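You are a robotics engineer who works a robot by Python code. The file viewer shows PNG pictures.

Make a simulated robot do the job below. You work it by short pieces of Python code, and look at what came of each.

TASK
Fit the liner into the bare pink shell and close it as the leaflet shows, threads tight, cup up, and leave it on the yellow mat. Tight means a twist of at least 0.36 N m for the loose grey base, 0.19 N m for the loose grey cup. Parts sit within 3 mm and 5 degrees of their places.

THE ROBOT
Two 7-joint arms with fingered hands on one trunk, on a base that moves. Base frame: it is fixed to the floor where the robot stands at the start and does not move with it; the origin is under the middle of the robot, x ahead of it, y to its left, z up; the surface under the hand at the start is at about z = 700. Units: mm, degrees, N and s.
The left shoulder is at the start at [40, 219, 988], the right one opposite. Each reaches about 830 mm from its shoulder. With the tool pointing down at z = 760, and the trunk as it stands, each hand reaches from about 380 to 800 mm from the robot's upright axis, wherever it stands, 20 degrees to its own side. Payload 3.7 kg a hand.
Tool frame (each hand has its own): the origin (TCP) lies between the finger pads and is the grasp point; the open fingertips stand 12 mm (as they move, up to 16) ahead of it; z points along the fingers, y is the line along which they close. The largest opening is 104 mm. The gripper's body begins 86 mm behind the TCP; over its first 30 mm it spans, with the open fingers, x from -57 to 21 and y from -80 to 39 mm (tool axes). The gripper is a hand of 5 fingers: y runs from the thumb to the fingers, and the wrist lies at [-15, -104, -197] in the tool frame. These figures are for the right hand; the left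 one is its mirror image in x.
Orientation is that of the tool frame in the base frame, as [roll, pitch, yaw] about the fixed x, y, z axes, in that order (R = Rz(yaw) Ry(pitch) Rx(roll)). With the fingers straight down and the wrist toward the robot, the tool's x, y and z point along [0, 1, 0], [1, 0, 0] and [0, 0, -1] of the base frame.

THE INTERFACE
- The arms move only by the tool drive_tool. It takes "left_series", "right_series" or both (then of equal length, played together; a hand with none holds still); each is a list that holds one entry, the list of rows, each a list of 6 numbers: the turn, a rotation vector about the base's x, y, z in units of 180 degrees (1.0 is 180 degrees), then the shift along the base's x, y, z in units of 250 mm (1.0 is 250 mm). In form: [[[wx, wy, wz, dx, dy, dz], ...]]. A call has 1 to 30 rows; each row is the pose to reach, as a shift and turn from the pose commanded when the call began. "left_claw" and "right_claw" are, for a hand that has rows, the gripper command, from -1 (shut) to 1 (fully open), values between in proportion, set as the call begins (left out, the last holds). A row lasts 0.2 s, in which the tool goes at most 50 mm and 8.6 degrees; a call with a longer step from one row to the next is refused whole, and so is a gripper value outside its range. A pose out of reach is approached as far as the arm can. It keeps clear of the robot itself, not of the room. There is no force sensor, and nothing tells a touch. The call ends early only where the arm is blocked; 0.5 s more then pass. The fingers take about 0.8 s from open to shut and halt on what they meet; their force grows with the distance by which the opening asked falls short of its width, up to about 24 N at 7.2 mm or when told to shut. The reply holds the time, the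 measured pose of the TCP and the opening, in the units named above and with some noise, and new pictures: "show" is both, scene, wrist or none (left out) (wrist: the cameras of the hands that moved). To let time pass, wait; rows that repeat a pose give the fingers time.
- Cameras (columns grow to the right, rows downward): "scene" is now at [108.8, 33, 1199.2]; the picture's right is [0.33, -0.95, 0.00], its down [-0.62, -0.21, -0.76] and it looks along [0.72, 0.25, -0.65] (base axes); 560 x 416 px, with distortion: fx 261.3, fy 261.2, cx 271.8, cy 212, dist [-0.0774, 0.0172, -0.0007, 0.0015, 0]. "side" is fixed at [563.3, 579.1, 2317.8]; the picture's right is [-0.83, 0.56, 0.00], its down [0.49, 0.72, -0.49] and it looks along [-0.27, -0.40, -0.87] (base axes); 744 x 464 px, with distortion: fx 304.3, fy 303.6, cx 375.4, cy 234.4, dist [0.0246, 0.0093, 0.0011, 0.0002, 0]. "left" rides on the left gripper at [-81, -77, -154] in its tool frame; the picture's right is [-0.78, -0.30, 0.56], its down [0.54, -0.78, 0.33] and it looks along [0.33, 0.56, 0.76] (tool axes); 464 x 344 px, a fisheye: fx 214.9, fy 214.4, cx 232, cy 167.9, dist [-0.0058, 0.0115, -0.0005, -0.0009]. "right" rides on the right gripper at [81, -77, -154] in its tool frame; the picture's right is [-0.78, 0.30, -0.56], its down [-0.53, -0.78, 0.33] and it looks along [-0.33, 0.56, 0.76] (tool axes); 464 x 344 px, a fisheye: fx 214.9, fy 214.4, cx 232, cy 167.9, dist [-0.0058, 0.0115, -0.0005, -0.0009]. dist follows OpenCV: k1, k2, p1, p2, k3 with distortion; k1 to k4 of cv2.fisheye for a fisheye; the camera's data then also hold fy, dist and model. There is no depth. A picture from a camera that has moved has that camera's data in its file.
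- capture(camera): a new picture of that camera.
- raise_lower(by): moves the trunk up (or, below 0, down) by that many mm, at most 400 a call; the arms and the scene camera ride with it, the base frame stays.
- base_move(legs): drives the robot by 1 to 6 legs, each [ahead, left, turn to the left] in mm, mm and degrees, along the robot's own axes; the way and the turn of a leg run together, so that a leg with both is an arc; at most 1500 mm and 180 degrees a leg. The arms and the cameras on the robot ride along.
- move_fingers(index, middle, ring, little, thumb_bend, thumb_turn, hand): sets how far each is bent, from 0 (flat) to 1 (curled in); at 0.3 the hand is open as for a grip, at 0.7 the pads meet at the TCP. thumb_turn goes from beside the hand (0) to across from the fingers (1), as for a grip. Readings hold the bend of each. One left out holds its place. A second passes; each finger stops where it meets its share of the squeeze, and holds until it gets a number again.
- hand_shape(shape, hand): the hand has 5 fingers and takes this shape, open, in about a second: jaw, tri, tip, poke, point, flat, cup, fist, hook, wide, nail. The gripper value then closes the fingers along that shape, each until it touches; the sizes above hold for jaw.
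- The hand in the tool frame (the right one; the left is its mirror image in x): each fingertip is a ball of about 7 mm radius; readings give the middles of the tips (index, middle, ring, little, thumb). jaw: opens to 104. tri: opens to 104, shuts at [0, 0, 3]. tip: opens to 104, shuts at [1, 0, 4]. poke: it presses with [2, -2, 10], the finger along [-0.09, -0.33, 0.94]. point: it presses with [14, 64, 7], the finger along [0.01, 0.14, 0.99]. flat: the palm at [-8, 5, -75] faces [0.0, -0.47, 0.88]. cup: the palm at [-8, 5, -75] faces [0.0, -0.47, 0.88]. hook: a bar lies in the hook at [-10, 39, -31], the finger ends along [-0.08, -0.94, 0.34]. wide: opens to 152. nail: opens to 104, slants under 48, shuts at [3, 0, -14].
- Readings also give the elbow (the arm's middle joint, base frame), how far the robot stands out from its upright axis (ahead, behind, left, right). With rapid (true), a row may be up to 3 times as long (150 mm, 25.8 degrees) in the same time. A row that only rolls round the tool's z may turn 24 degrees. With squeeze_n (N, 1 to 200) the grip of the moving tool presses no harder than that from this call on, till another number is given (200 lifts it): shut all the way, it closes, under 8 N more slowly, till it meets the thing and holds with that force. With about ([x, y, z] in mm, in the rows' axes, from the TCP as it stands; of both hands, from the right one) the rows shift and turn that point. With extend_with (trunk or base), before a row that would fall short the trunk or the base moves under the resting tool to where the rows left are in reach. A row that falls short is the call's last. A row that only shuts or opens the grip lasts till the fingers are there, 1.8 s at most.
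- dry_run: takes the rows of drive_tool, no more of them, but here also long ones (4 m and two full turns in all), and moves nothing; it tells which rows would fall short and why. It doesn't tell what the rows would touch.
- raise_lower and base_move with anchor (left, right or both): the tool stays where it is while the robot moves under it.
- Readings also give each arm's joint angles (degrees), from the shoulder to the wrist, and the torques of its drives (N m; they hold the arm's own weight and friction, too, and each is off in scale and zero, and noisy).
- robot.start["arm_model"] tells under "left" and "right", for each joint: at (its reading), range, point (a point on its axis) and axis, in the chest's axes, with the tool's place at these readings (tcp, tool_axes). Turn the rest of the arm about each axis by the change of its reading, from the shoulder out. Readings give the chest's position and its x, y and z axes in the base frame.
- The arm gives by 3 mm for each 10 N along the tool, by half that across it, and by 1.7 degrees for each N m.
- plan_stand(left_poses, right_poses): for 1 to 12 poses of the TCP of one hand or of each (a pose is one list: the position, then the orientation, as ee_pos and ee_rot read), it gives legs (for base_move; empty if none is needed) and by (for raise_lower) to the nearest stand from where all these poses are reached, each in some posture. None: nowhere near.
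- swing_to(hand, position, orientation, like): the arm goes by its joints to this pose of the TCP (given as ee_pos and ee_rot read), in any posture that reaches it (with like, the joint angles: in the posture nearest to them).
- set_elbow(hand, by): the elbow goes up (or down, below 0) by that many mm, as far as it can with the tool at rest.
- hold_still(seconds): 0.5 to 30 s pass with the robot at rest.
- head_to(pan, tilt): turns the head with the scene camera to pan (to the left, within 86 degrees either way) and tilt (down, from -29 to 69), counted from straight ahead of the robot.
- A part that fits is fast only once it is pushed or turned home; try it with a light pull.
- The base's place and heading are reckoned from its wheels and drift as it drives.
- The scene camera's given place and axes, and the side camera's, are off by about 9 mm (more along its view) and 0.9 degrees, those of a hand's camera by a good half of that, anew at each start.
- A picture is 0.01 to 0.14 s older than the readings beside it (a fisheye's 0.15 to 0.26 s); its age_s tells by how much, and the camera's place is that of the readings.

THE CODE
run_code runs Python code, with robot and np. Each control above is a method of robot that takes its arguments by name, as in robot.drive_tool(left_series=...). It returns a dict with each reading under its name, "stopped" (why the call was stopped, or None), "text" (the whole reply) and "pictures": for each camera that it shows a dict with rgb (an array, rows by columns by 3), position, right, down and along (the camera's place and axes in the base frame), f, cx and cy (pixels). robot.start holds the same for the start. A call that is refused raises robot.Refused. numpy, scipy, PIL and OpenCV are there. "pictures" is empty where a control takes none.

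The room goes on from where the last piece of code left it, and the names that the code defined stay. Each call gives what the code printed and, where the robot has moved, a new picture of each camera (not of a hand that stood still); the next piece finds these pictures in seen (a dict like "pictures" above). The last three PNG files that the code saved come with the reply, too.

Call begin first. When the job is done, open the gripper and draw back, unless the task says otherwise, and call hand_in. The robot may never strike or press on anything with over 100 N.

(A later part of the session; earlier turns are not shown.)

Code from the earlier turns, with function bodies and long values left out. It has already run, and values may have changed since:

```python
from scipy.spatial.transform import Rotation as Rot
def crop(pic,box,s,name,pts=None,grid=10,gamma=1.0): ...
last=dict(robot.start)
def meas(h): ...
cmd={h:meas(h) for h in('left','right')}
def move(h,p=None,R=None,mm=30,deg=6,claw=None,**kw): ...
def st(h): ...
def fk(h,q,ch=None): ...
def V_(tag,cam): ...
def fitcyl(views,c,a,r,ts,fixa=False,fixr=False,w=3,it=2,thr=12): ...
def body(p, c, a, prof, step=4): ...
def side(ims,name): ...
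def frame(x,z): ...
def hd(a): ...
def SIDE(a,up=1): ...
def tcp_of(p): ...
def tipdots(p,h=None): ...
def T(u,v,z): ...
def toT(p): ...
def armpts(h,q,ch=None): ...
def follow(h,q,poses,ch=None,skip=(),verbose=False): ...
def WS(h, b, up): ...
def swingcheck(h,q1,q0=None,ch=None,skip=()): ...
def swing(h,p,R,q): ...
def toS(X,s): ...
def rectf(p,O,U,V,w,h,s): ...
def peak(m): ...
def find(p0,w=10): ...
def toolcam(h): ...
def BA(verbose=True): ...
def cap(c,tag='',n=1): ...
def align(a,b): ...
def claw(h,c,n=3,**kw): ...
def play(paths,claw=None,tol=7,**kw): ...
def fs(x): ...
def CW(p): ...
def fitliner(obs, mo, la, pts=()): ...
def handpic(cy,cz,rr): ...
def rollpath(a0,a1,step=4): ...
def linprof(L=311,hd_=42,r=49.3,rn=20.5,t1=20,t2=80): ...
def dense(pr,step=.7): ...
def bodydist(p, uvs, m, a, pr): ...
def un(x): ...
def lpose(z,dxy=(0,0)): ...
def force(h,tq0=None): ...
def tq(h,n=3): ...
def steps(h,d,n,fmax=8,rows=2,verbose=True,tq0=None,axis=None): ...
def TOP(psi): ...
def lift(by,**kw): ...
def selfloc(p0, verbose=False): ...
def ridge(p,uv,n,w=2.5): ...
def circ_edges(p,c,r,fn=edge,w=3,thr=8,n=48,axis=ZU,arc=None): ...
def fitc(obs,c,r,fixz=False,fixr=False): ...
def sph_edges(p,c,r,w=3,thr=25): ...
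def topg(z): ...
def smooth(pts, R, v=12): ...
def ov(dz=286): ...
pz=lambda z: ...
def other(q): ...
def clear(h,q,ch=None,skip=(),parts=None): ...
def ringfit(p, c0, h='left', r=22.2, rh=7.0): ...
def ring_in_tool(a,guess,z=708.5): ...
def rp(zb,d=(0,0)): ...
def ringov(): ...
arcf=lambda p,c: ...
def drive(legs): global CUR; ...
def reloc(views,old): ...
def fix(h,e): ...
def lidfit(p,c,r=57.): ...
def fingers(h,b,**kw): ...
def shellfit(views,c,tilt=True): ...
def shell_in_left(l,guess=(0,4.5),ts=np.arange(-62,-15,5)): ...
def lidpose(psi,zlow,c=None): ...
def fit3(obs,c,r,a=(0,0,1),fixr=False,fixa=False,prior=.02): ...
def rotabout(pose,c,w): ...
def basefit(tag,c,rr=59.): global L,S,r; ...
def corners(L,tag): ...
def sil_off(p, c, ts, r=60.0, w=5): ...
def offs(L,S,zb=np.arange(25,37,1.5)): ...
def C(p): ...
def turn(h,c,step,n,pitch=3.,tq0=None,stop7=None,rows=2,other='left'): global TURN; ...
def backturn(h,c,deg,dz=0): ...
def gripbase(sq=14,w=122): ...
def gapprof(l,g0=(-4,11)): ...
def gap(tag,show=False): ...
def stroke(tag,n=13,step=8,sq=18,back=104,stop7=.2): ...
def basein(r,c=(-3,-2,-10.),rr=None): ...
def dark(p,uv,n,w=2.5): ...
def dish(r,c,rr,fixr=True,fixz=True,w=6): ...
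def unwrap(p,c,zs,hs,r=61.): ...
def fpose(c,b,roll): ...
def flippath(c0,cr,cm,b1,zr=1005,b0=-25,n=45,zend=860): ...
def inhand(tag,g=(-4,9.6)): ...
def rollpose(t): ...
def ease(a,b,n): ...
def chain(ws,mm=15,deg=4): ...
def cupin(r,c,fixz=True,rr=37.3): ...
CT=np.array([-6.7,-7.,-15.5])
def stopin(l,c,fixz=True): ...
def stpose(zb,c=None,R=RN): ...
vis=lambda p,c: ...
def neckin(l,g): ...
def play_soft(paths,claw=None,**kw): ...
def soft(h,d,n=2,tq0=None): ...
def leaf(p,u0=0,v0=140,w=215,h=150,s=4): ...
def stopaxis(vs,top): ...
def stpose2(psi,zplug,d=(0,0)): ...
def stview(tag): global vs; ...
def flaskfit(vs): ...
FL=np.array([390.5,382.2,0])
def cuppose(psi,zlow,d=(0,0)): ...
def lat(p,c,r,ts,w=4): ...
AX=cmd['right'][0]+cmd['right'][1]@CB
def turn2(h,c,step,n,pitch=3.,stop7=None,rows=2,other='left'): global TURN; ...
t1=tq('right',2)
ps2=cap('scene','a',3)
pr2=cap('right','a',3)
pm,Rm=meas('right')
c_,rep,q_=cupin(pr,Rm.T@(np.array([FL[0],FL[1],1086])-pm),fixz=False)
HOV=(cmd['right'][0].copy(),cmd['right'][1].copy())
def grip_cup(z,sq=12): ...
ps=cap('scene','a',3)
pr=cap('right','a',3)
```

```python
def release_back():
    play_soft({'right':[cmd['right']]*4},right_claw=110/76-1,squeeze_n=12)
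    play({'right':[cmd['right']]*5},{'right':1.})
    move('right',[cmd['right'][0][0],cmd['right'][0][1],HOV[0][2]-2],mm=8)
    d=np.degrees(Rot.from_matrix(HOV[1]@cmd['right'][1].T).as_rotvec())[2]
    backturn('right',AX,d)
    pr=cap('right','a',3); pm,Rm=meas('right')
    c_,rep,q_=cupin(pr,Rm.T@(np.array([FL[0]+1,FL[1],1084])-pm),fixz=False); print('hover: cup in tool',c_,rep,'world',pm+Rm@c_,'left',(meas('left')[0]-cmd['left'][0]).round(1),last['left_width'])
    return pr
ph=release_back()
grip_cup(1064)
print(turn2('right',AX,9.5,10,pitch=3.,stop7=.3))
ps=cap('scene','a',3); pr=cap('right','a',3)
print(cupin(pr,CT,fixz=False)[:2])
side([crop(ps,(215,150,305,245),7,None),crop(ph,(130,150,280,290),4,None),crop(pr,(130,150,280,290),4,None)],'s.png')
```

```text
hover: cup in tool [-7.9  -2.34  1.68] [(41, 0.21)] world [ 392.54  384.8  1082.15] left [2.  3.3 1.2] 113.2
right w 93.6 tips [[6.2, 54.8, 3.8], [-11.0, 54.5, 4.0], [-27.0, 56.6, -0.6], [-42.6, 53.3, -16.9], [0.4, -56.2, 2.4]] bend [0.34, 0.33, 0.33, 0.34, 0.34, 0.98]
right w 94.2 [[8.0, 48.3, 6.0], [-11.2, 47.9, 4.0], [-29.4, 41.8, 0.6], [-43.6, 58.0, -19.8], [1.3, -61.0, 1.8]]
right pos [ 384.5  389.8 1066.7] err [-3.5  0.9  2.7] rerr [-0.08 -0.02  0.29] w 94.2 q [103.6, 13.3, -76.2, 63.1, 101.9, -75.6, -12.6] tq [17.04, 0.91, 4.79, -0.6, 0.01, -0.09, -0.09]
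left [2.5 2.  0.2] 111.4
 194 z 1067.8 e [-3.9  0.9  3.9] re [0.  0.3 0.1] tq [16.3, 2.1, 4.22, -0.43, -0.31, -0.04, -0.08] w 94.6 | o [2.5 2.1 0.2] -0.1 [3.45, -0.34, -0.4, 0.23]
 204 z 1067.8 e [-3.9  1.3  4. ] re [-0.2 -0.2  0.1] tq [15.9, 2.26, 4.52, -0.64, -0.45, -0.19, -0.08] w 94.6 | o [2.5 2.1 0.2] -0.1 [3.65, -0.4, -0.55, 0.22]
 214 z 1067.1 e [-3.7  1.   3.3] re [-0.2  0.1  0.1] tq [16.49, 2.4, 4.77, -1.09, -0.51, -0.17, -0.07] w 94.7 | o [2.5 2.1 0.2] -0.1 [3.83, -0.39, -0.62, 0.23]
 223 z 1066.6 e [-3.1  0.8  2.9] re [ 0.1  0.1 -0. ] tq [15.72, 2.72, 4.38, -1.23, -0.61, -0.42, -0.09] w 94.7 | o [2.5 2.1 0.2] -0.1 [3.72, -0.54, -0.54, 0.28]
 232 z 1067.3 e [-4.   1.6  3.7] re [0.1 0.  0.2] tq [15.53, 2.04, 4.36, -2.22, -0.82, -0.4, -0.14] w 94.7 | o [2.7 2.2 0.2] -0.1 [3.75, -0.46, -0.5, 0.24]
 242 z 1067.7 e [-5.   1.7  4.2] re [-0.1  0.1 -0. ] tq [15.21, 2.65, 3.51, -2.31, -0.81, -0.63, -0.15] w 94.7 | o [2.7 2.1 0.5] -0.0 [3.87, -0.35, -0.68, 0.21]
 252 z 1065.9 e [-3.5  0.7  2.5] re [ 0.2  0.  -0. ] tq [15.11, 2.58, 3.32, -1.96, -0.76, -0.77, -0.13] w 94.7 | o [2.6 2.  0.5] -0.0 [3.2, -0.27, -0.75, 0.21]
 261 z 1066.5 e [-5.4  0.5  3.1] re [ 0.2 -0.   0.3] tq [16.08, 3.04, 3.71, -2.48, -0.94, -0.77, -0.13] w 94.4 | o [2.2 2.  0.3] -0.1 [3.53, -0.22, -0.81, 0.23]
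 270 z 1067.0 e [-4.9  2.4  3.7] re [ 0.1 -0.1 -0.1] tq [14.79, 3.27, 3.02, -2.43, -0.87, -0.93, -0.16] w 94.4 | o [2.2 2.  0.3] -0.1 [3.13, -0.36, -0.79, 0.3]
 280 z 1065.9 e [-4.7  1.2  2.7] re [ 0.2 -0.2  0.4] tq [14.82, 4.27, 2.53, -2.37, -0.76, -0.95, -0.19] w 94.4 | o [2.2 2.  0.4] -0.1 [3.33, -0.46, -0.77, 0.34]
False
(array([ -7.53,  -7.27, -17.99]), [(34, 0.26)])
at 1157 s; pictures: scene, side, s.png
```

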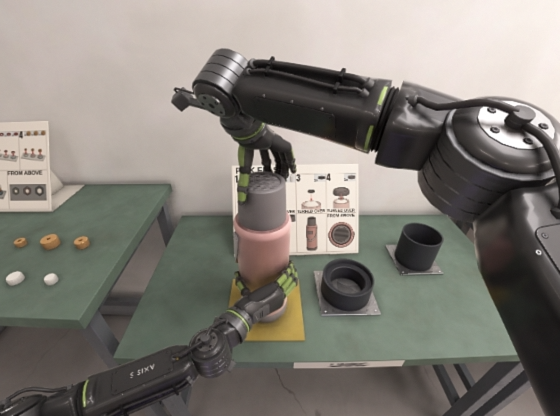

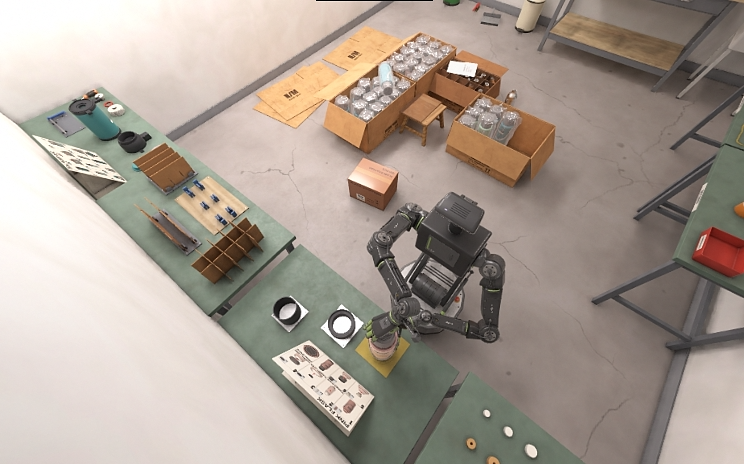

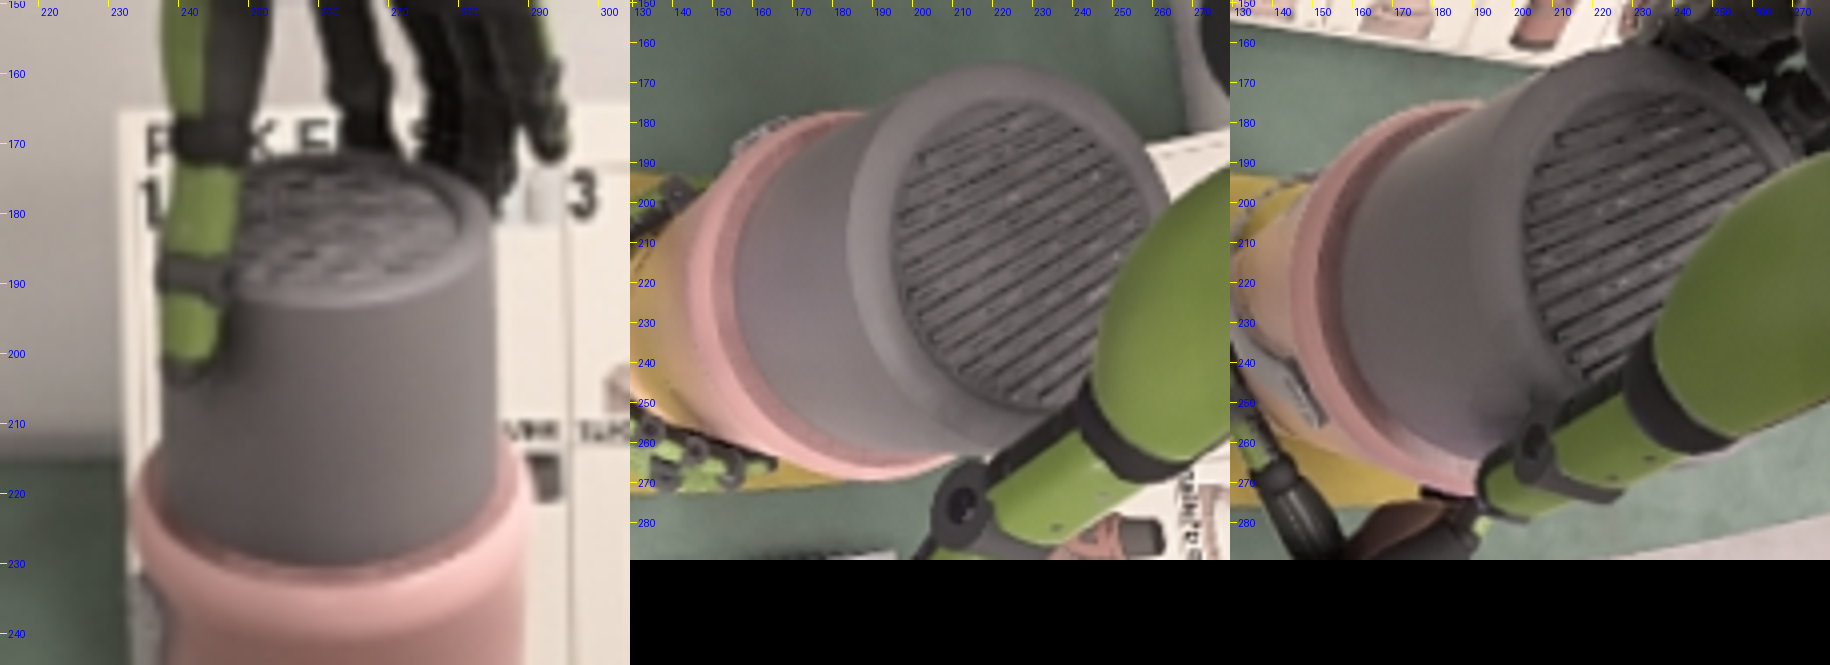

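```python
ph=release_back()
grip_cup(1063.2)
print(turn2('right',AX,9.5,10,pitch=3.,stop7=.3))
ps=cap('scene','a',3); pr=cap('right','a',3)
print(cupin(pr,CT,fixz=False)[:2])
side([crop(ps,(215,150,305,245),7,None),crop(ph,(130,150,280,290),4,None),crop(pr,(130,150,280,290),4,None)],'s.png')
```

```text
hover: cup in tool [-8.93 -3.71  1.27] [(41, 0.15)] world [ 392.25  383.19 1083.67] left [2.4 3.2 0.5] 112.6
right w 94.5 tips [[5.6, 55.8, 4.3], [-10.7, 55.4, 4.8], [-26.9, 55.0, -0.4], [-41.3, 53.2, -17.4], [-0.1, -55.9, 1.9]] bend [0.32, 0.33, 0.33, 0.34, 0.35, 0.97]
right w 100.1 [[6.9, 57.0, 2.5], [-12.0, 48.6, 3.7], [-28.5, 43.9, 1.3], [-44.0, 60.4, -20.6], [0.1, -58.7, 1.8]]
right pos [ 384.9  388.7 1066.4] err [-3.1 -0.2  3.2] rerr [ 0.21 -0.06  0.1 ] w 100.1 q [103.6, 13.6, -76.3, 63.4, 102.0, -75.3, -12.5] tq [16.62, 1.06, 5.31, -0.53, -0.07, 0.29, -0.09]
left [2.6 2.8 0.4] 113.0
 290 z 1064.5 e [-2.9  0.1  1.4] re [-0.1 -0.2  0.2] tq [16.73, 2.35, 5.31, -0.8, -0.43, 0.38, -0.12] w 100.3 | o [2.7 2.9 0.5] 0.1 [4.39, -0.4, 0.0, 0.24]
 299 z 1065.8 e [-2.3  1.2  2.8] re [ 0.  -0.2  0.1] tq [16.68, 2.05, 4.93, -1.0, -0.54, 0.33, -0.04] w 100.5 | o [2.7 2.7 0.5] 0.0 [4.64, -0.39, -0.24, 0.19]
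 308 z 1065.9 e [-3.1 -0.7  2.9] re [ 0.2 -0.3 -0. ] tq [16.19, 1.72, 4.84, -1.8, -0.66, -0.08, -0.1] w 100.5 | o [2.4 3.  1. ] 0.0 [3.96, -0.29, -0.48, 0.18]
 318 z 1064.2 e [-3.8  0.4  1.3] re [ 0.3 -0.2 -0.2] tq [15.74, 1.94, 4.22, -1.86, -0.68, -0.34, -0.09] w 100.5 | o [2.4 3.2 1. ] 0.0 [4.02, -0.49, -0.44, 0.23]
 328 z 1065.4 e [-3.2  0.7  2.6] re [0.1 0.1 0.3] tq [15.37, 2.34, 3.73, -2.1, -0.83, -0.55, -0.1] w 100.6 | o [2.5 2.9 1.1] -0.0 [3.91, -0.47, -0.52, 0.29]
 337 z 1064.7 e [-2.7  0.1  2. ] re [ 0.1 -0.1 -0. ] tq [15.28, 2.75, 3.71, -2.53, -0.72, -0.71, -0.04] w 100.6 | o [2.6 3.1 1.3] -0.2 [3.92, -0.2, -0.57, 0.32]
 346 z 1064.6 e [-3.7  0.8  2. ] re [ 0.1 -0.2  0.4] tq [15.29, 2.93, 3.38, -2.49, -0.91, -0.75, 0.03] w 100.8 | o [2.8 3.1 1.5] -0.3 [4.03, -0.42, -0.37, 0.37]
 356 z 1064.3 e [-2.7 -0.2  1.7] re [ 0.1 -0.1  0.4] tq [14.98, 2.77, 3.57, -2.73, -1.06, -0.54, 0.06] w 101.4 | o [2.9 3.  1.5] -0.3 [4.03, -0.26, -0.42, 0.34]
 366 z 1064.1 e [-3.4 -1.6  1.6] re [ 0.2 -0.1  0.2] tq [15.9, 2.81, 3.49, -2.82, -0.92, -0.3, 0.11] w 101.5 | o [2.9 3.2 1.5] -0.4 [3.83, -0.27, -0.32, 0.35]
 375 z 1065.2 e [-5.  -1.1  2.8] re [0.  0.3 0.1] tq [14.47, 2.47, 3.26, -2.26, -0.82, 0.13, 0.18] w 101.4 | o [3.7 4.8 1.4] -0.5 [4.71, -0.2, 0.26, 0.32]
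False
(array([ -7.61,  -8.93, -14.61]), [(26, 0.54)])
at 1179 s; pictures: scene, right, side, s.png
```

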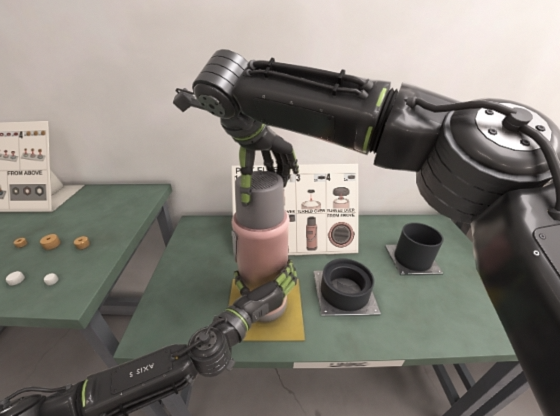

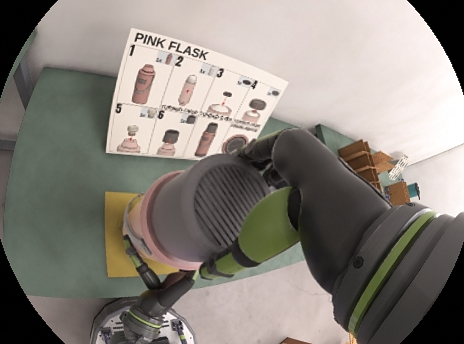

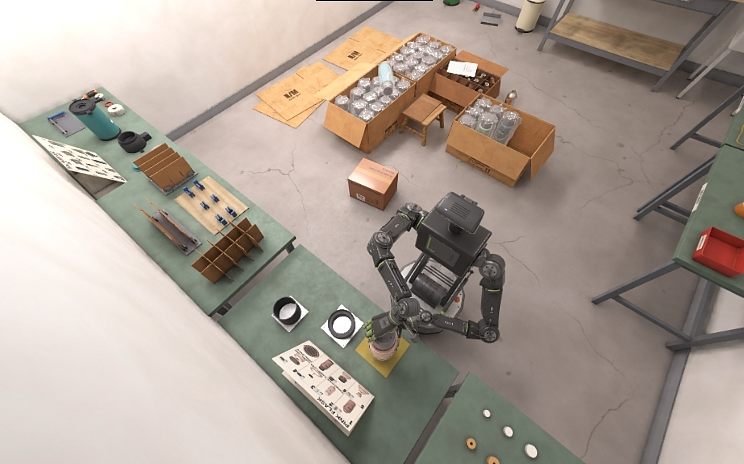

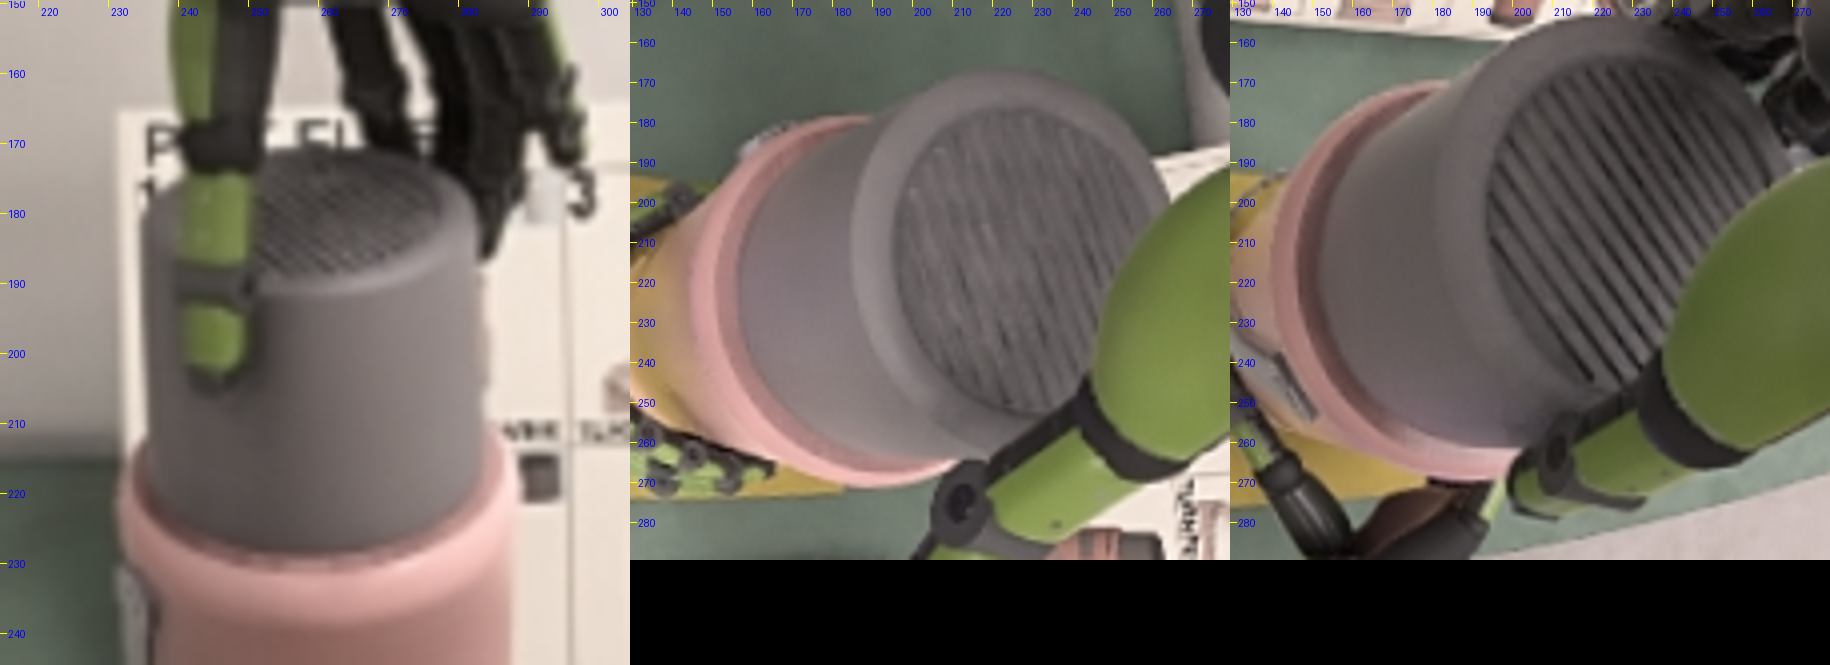

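```python
print(tq('right',2),last['right_fingertips']); st('left'); print(last['left_fingertips'])
pr_loaded=pr
play_soft({'right':[rotabout(cmd['right'],AX,[0,0,k]) for k in (2,4,6)]}); 
print(tq('right',2),last['right_fingertips']); st('left')
ph=release_back()
ps=cap('scene','a',3); pl=cap('left','a',3); qs=selfloc(ps)
np.set_printoptions(precision=1,suppress=True)
print(lat(qs,FL,48,np.arange(1020,1075,10))); print(lat(qs,FL,60,np.r_[np.arange(750,800,10),np.arange(900,990,16)]))
np.set_printoptions(precision=2,suppress=True)
side([crop(ps,(215,150,315,340),5,None),crop(ph,(100,150,280,290),4,None)],'s.png'); crop(pl,(150,40,464,344),3,'w.png')
st('left'); print(last['left_fingertips'])
```

```text
[14.65  2.55  3.51 -2.05 -0.68  0.2   0.22] [[6.9, 57.0, 2.5], [-12.5, 46.1, 4.0], [-29.2, 38.1, 0.5], [-44.5, 61.0, -22.0], [-4.8, -58.4, 0.7]]
left pos [382.5 379.6 845.3] err [3.49 4.97 1.3 ] rerr [-0.07 -0.19 -0.5 ] w 112.0 q [36.3, 31.7, -67.4, 107.0, -41.1, -31.5, -4.4] tq [8.58, 0.49, 4.14, 4.79, -0.21, 0.45, 0.32]
[[-5.6, 60.0, 1.7], [10.5, 60.9, 2.7], [28.0, 59.6, 0.4], [43.2, 57.7, -20.6], [0.7, -64.0, -0.5]]
[14.71  1.4   3.95 -1.98 -0.75  0.58 -0.03] [[6.9, 57.0, 2.5], [-13.2, 45.0, 3.9], [-29.3, 36.3, 1.0], [-44.5, 61.0, -22.0], [0.3, -59.2, 2.5]]
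left pos [382.5 379.4 845.9] err [3.49 4.77 1.9 ] rerr [-0.26 -0.15  0.1 ] w 112.6 q [36.2, 31.4, -67.3, 106.9, -41.3, -32.0, -4.4] tq [8.34, 0.23, 3.41, 5.12, -0.09, 0.57, 0.21]
hover: cup in tool [-9.22 -2.72  3.78] [(42, 0.21)] world [ 393.6   384.17 1078.77] left [1.9 3.6 0.3] 113.1
[[1020.    46.5  -51.7   -2.6   49.1]
 [1030.    46.   -51.    -2.5   48.5]
 [1040.    45.6  -50.6   -2.5   48.1]
 [1050.    44.9  -50.7   -2.9   47.8]
 [1060.    44.2  -50.4   -3.1   47.3]
 [1070.    43.7  -49.7   -3.    46.7]]
[[750.   53.4 -60.8  -3.7  57.1]
 [760.   52.4 -62.5  -5.   57.5]
 [770.   54.6 -64.4  -4.9  59.5]
 [780.   59.2 -63.4  -2.1  61.3]
 [790.   63.8 -55.9   4.   59.8]
 [900.   57.1 -63.9  -3.4  60.5]
 [916.   57.6 -67.2  -4.8  62.4]
 [932.   56.9   nan   nan   nan]
 [948.   56.6 -66.1  -4.8  61.3]
 [964.   56.1 -66.2  -5.1  61.2]
 [980.   57.  -63.7  -3.4  60.4]]
left pos [380.9 378.2 844.3] err [1.89 3.57 0.3 ] rerr [ 0.06 -0.08 -0.  ] w 113.1 q [36.3, 31.6, -67.7, 107.3, -40.9, -32.4, -5.0] tq [9.84, 0.78, 5.17, 4.73, -0.35, 0.25, 0.35]
[[-5.1, 60.8, 0.4], [12.5, 61.0, 2.3], [27.5, 60.0, 0.6], [43.2, 57.7, -20.6], [-0.1, -64.2, -0.8]]
at 1189 s; pictures: scene, right, side, s.png, w.png
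```

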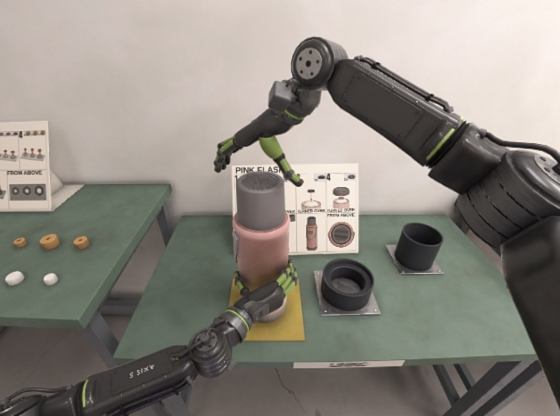

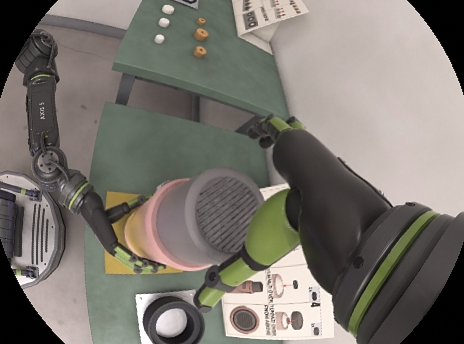

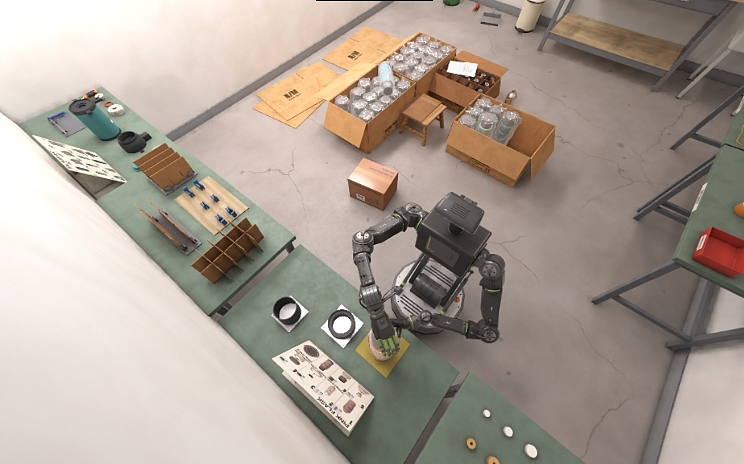

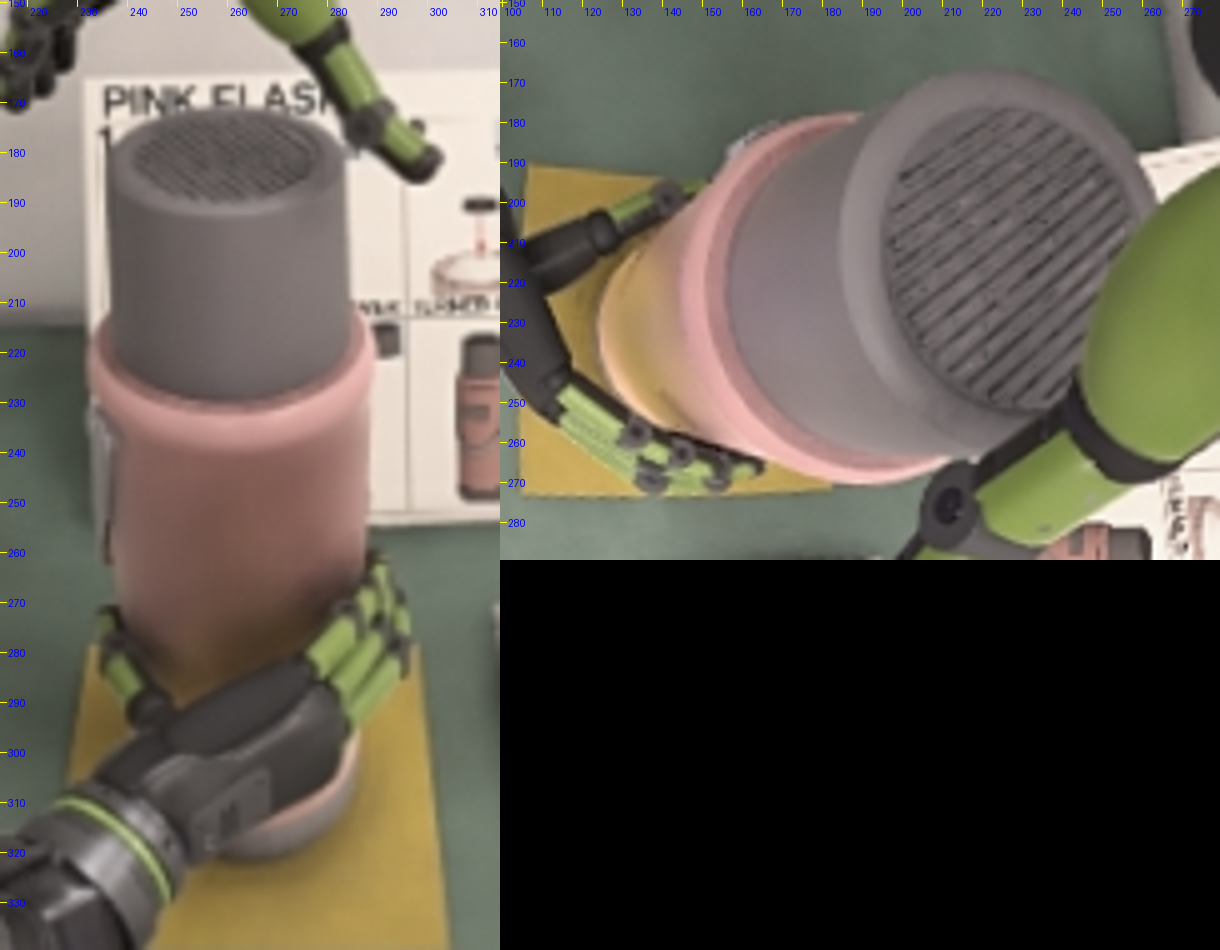

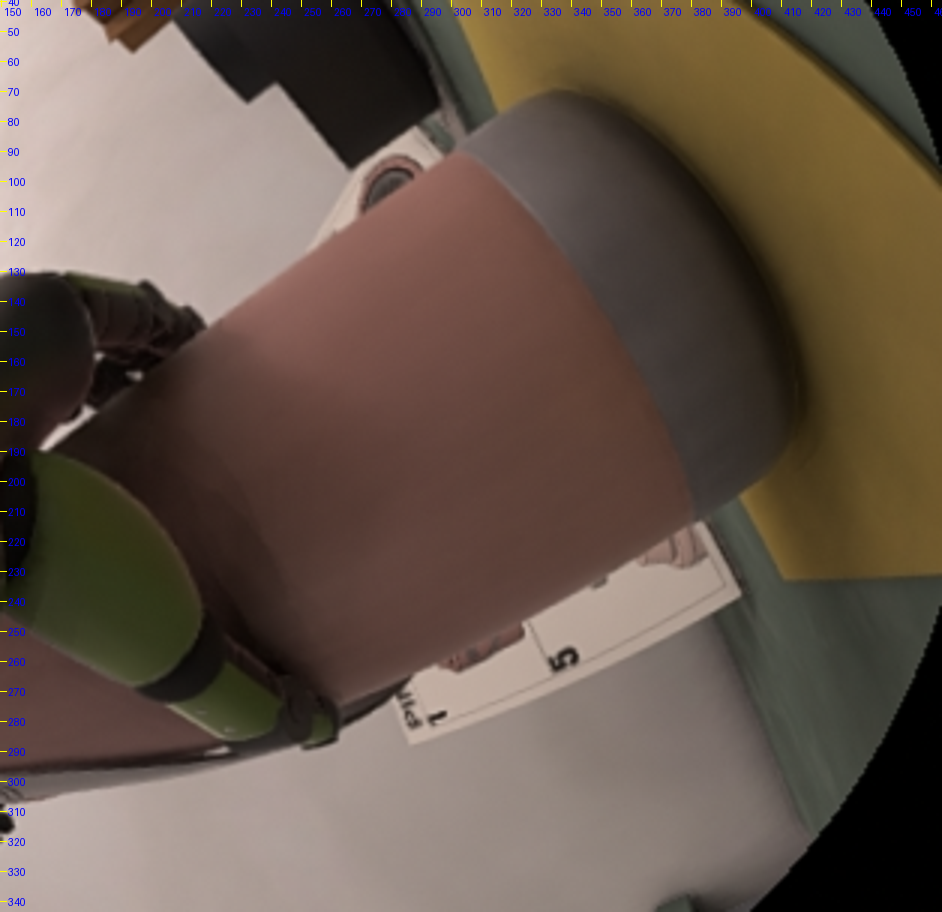

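```python
R_=cmd['right'][1]
move('right',cmd['right'][0]+R_@np.array([-1.5,4,0]),mm=5)
backturn('right',AX,-10)
move('right',[cmd['right'][0][0],cmd['right'][0][1],1061.5],mm=7)
tfree=tq('right',2); tlfree=tq('left',1); print('free',tfree,tlfree); st('right'); st('left')
play({'right':[cmd['right']]*5},{'right':112/76-1},squeeze_n=16)
claw('right',99/76-1,5,squeeze_n=16)
fingers('right',.52,little=.25)
fingers('right',.55,little=.25)
print(tq('right',2)); st('right'); st('left')
pr=cap('right','a',3); print(cupin(pr,[-7,-7,-17],fixz=False)[:2])
ps=cap('scene','a',3)
side([crop(ps,(215,150,305,245),7,None),crop(pr,(130,140,290,290),5,None)],'s.png')
```

```text
free [17.11  0.48  5.58 -0.52 -0.08  0.58 -0.07] [10.54  1.04  5.74  4.39 -0.5  -0.1   0.16]
right pos [ 388.2  393.2 1062.3] err [-3.91  0.12  0.8 ] rerr [-0.25  0.15  0.19] w 151.8 q [104.3, 13.7, -78.1, 66.6, 96.4, -73.4, 0.4] tq [16.89, 0.5, 5.61, -0.52, -0.08, 0.6, -0.05]
left pos [380.7 377.6 844.1] err [1.69 2.97 0.1 ] rerr [-0.1   0.02 -0.  ] w 110.3 q [36.2, 31.5, -67.6, 107.3, -40.9, -32.3, -4.8] tq [10.54, 1.04, 5.74, 4.39, -0.5, -0.1, 0.16]
right w 102.5 tips [[6.4, 56.0, 4.6], [-11.2, 56.4, 3.6], [-26.7, 57.0, 0.3], [-43.8, 52.6, -17.1], [-0.4, -59.5, 2.2]] bend [0.32, 0.32, 0.32, 0.35, 0.34, 0.97]
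right w 97.7 [[7.6, 47.9, 6.5], [-12.2, 44.4, 5.6], [-29.0, 40.3, 2.3], [-42.8, 52.2, -16.6], [1.1, -64.3, 0.0]]
right w 100.8 [[7.0, 50.6, 5.2], [-10.8, 43.7, 5.6], [-28.3, 40.0, 3.5], [-42.8, 52.8, -17.4], [1.1, -64.3, 0.0]]
[15.93  0.81  4.63 -0.15  0.11 -0.24  0.03]
right pos [ 389.1  393.8 1063.3] err [-3.01  0.72  1.8 ] rerr [ 0.23 -0.    0.3 ] w 100.7 q [104.2, 13.9, -77.9, 66.7, 96.3, -73.1, 0.2] tq [15.86, 0.86, 4.65, -0.16, 0.11, -0.25, 0.02]
left pos [380.6 376.4 844.4] err [1.59 1.77 0.4 ] rerr [ 0.13 -0.15 -0.3 ] w 111.6 q [36.2, 31.6, -67.6, 107.3, -41.0, -32.2, -4.8] tq [10.67, 1.5, 6.41, 4.06, -0.54, -0.4, 0.18]
(array([ -9.16,  -7.37, -15.12]), [(36, 0.15)])
at 1200 s; pictures: scene, right, side, s.png
```

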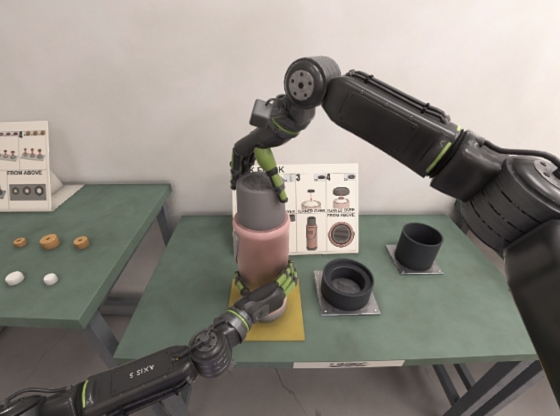

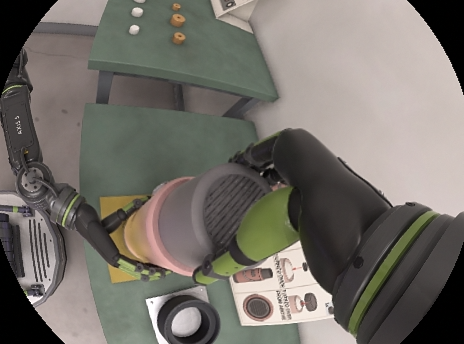

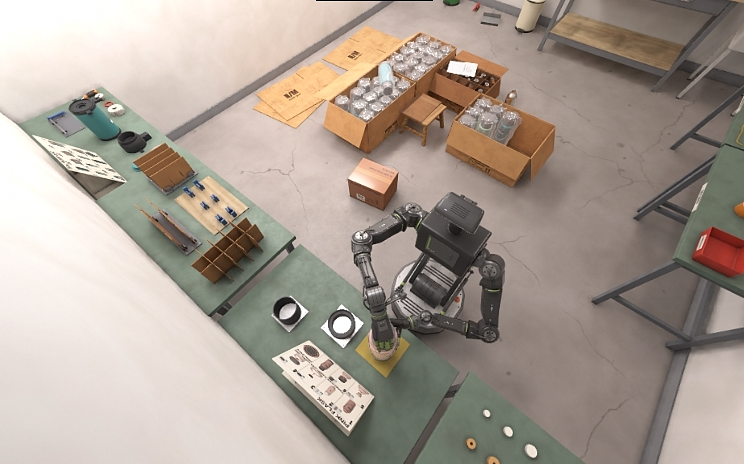

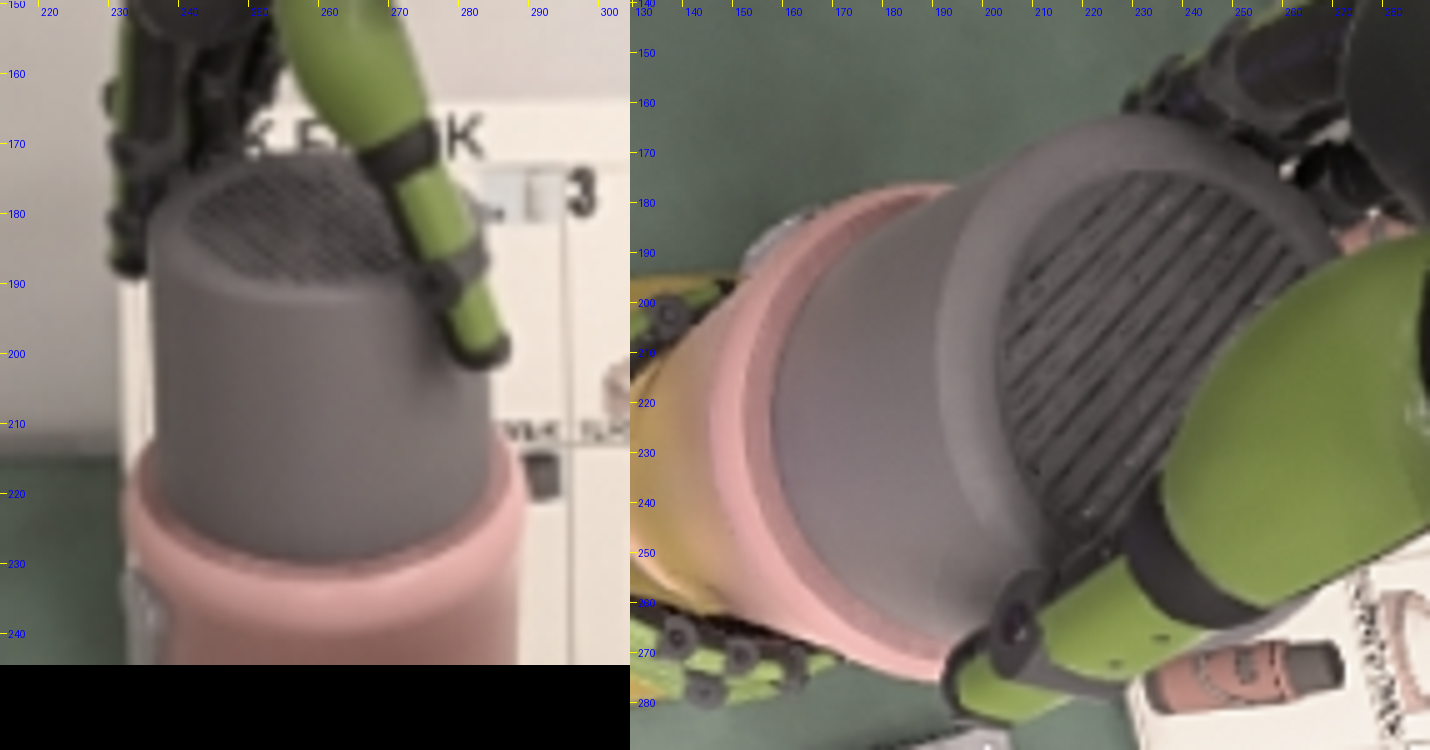

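```python
AX2=cmd['right'][0]+cmd['right'][1]@np.array([-9,-7.4,0]); print(AX2)
tg=tq('right',3); tlg=np.array(last['left_joint torques']); print(tg)
p,R,pts,axs=fk('right',last['right_joint angles']); print('axes z',axs[:,2],'j7 lever',np.cross(axs[6],p-pts[6]))
for i in range(12):
    stop=turn2('right',AX2,3,1,pitch=3.,stop7=.42)
    print('      W',force('right',tg).round(2),'L',force('left',tlg).round(2),'thumb',last['right_fingertips'][4])
    if stop: break
print(tq('right',3),last['right_fingertips']); st('right'); st('left')
pr2=cap('right','a',3); ps=cap('scene','a',3)
side([crop(ps,(215,150,305,245),6,None),crop(pr,(130,140,290,290),4,None),crop(pr2,(130,140,290,290),4,None)],'s.png')
```

```text
[ 398.39  383.26 1061.71]
[15.9   0.91  4.68 -0.18  0.11 -0.24  0.04]
axes z [-0.   -0.97  0.24  0.94  0.33  0.01 -0.8 ] j7 lever [-29.93  22.27   8.61]
 378 z 1063.5 e [-3.   0.4  2. ] re [ 0.4 -0.1  0.7] tq [16.23, 2.0, 4.87, -1.31, -0.36, -0.02, 0.11] w 104.5 | o [1.7 1.7 0.5] -0.5 [4.4, -0.43, -0.57, 0.16]
      W [-3.19 -0.42 -1.28  0.1  -0.24  0.04] L [ 2.64 -0.35 -1.8  -0.16 -0.61 -0.15] thumb [0.2, -64.6, 0.3]
 381 z 1064.3 e [-2.9 -0.4  2.9] re [ 0.4 -0.2  0.5] tq [16.98, 1.81, 4.73, -1.35, -0.65, -0.01, 0.18] w 104.5 | o [2.  1.8 0.5] -0.6 [4.11, -0.47, -0.4, 0.24]
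      W [-2.97 -1.3  -1.9   0.36  0.02  0.33] L [ 1.06 -0.81 -0.71  0.01 -0.22  0.15] thumb [0.2, -64.6, 0.3]
 384 z 1064.4 e [-3.7 -0.1  3. ] re [ 0.2 -0.   0.9] tq [17.0, 1.85, 4.8, -1.92, -0.63, -0.08, 0.3] w 105.0 | o [2.  1.8 0.5] -0.7 [4.13, -0.46, -0.44, 0.26]
      W [-4.67 -2.53 -2.96  0.72 -0.42  0.32] L [ 1.29 -0.4  -0.45  0.03 -0.16  0.01] thumb [-2.3, -65.1, -0.8]
 387 z 1063.3 e [-2.5  1.1  1.9] re [ 0.2 -0.1  1. ] tq [16.63, 2.04, 4.46, -1.68, -0.82, -0.03, 0.38] w 105.2 | o [2.  2.  0.5] -0.9 [4.26, -0.56, -0.49, 0.25]
      W [-3.47 -1.7  -1.24  0.32  0.03  0.6 ] L [ 1.88 -0.1  -0.23  0.07  0.06 -0.14] thumb [-4.0, -65.4, -1.4]
 390 z 1063.8 e [-2.8  1.1  2.4] re [0.2 0.3 1.3] tq [16.51, 2.05, 4.53, -1.36, -0.6, -0.12, 0.42] w 105.7 | o [1.9 1.7 0.5] -1.2 [4.49, -0.44, -0.65, 0.2]
      W [-2.16 -0.63 -0.87  0.1   0.09  0.59] L [ 3.16  0.27 -1.48 -0.11 -0.47 -0.39] thumb [-5.5, -65.4, -1.5]
[16.05  1.75  4.67 -1.56 -0.6  -0.03  0.37] [[6.5, 55.3, 4.2], [-9.2, 44.5, 4.1], [-26.5, 40.0, 2.7], [-44.9, 56.1, -18.7], [-5.5, -65.4, -1.5]]
right pos [ 392.1  395.6 1063.8] err [-2.77  1.23  2.43] rerr [0.21 0.3  1.3 ] w 105.7 q [107.4, 14.0, -82.5, 70.3, 91.2, -71.9, 18.1] tq [16.03, 1.89, 4.7, -1.53, -0.59, -0.03, 0.37]
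left pos [380.8 376.4 844.5] err [1.79 1.77 0.5 ] rerr [ 0.1  -0.17 -1.2 ] w 111.6 q [36.5, 32.1, -67.6, 107.2, -40.8, -30.9, -4.5] tq [10.5, 1.06, 6.14, 4.21, -0.47, -0.61, 0.24]
at 1207 s; pictures: scene, right, side, s.png
```

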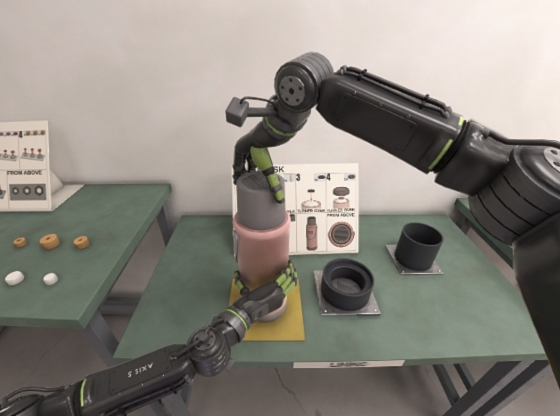

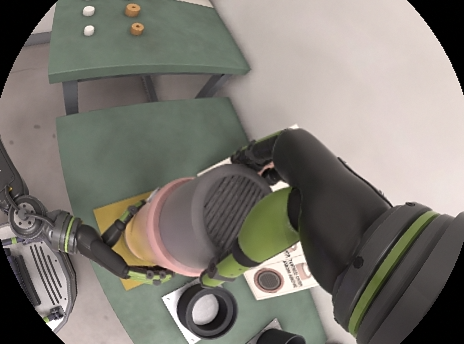

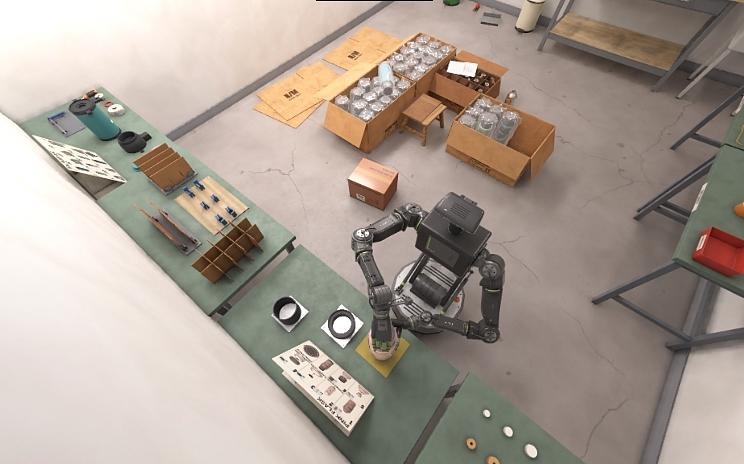

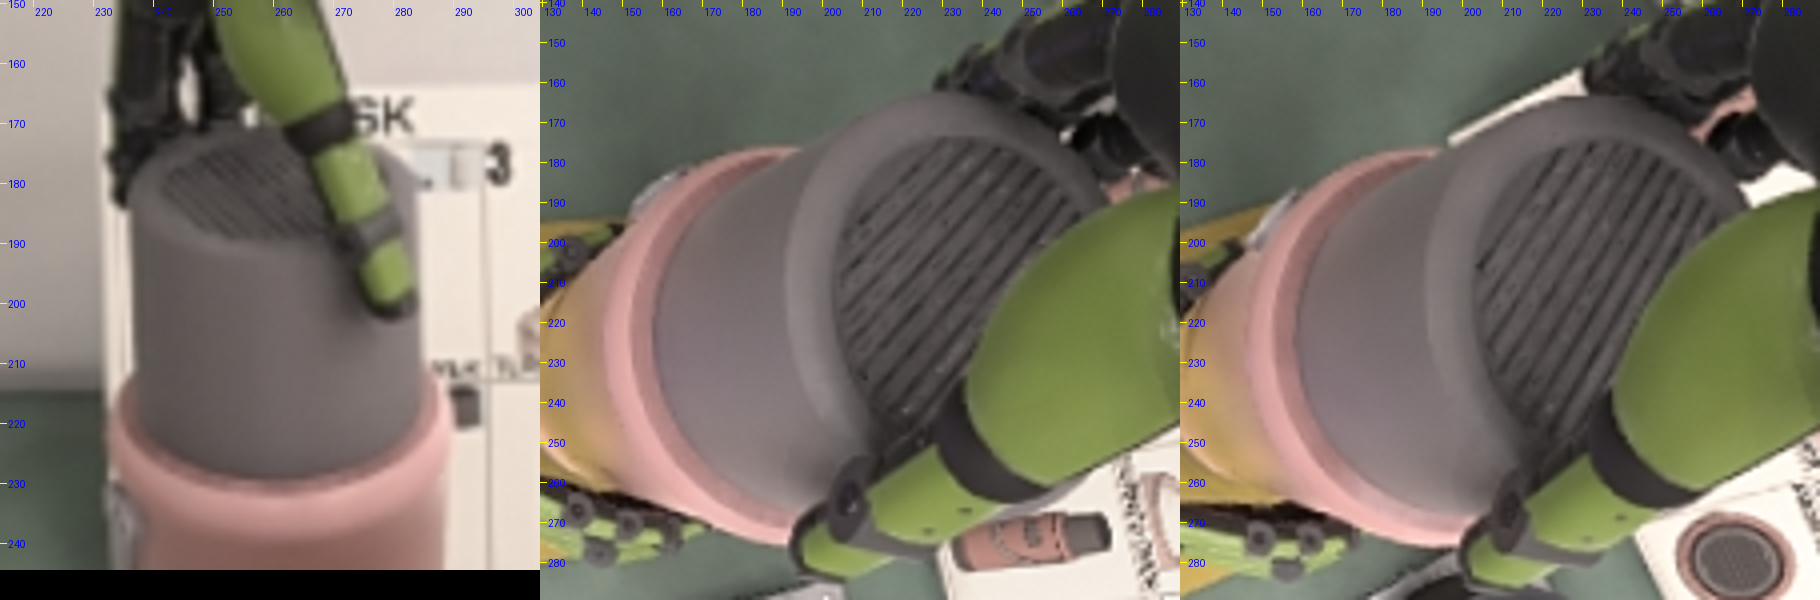

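```python
for i in range(5):
    play_soft({'right':[rotabout(cmd['right'],AX2,[0,0,2])]*2}); t=last['right_joint torques']; print(t,last['right_fingertips'][4])
    if t[6]<.12: break
play_soft({'right':[cmd['right']]*4},right_claw=114/76-1,squeeze_n=12)
play({'right':[cmd['right']]*5},{'right':1.})
move('right',cmd['right'][0]+[0,0,50],mm=10)
st('right'); st('left')
pr=cap('right','a',3); ps=cap('scene','a',3); pl=cap('left','a',3)
side([crop(ps,(215,150,315,340),5,None),crop(pr,(100,140,290,290),5,None)],'s.png')
print(type(V_), len(V_))
try: print([(k if isinstance(V_,dict) else k.get('tag')) for k in V_][-150:])
except Exception as e: print(e)
```

```text
[16.01, 2.38, 5.19, -1.23, -0.49, 0.2, 0.2] [-4.4, -64.6, -1.1]
[16.57, 0.62, 5.05, -1.13, -0.25, 0.08, 0.13] [-1.7, -65.1, -0.8]
[16.26, 1.27, 5.32, -0.24, -0.01, 0.07, 0.15] [-0.5, -64.7, 0.1]
[16.11, 0.89, 5.21, 0.02, 0.13, -0.06, 0.0] [0.4, -63.6, 0.3]
right pos [ 388.4  394.9 1114.8] err [-4.96  1.13  3.43] rerr [ 0.05  0.05 -0.3 ] w 151.9 q [110.6, 11.1, -78.8, 61.6, 96.9, -76.7, 6.7] tq [16.83, 0.86, 5.16, -0.93, -0.16, 0.53, -0.06]
left pos [380.8 376.8 844.4] err [1.79 2.17 0.4 ] rerr [ 0.02 -0.1   0.1 ] w 111.0 q [36.2, 31.5, -67.7, 107.1, -41.0, -32.4, -4.9] tq [10.69, 0.94, 5.51, 4.58, -0.33, -0.05, 0.23]
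Traceback (most recent call last):
  File "code180", line 10, in <module>
    print(type(V_), len(V_))
                    ~~~^^^^
TypeError: object of type 'function' has no len()
at 1214 s; pictures: scene, right, side, s.png
```

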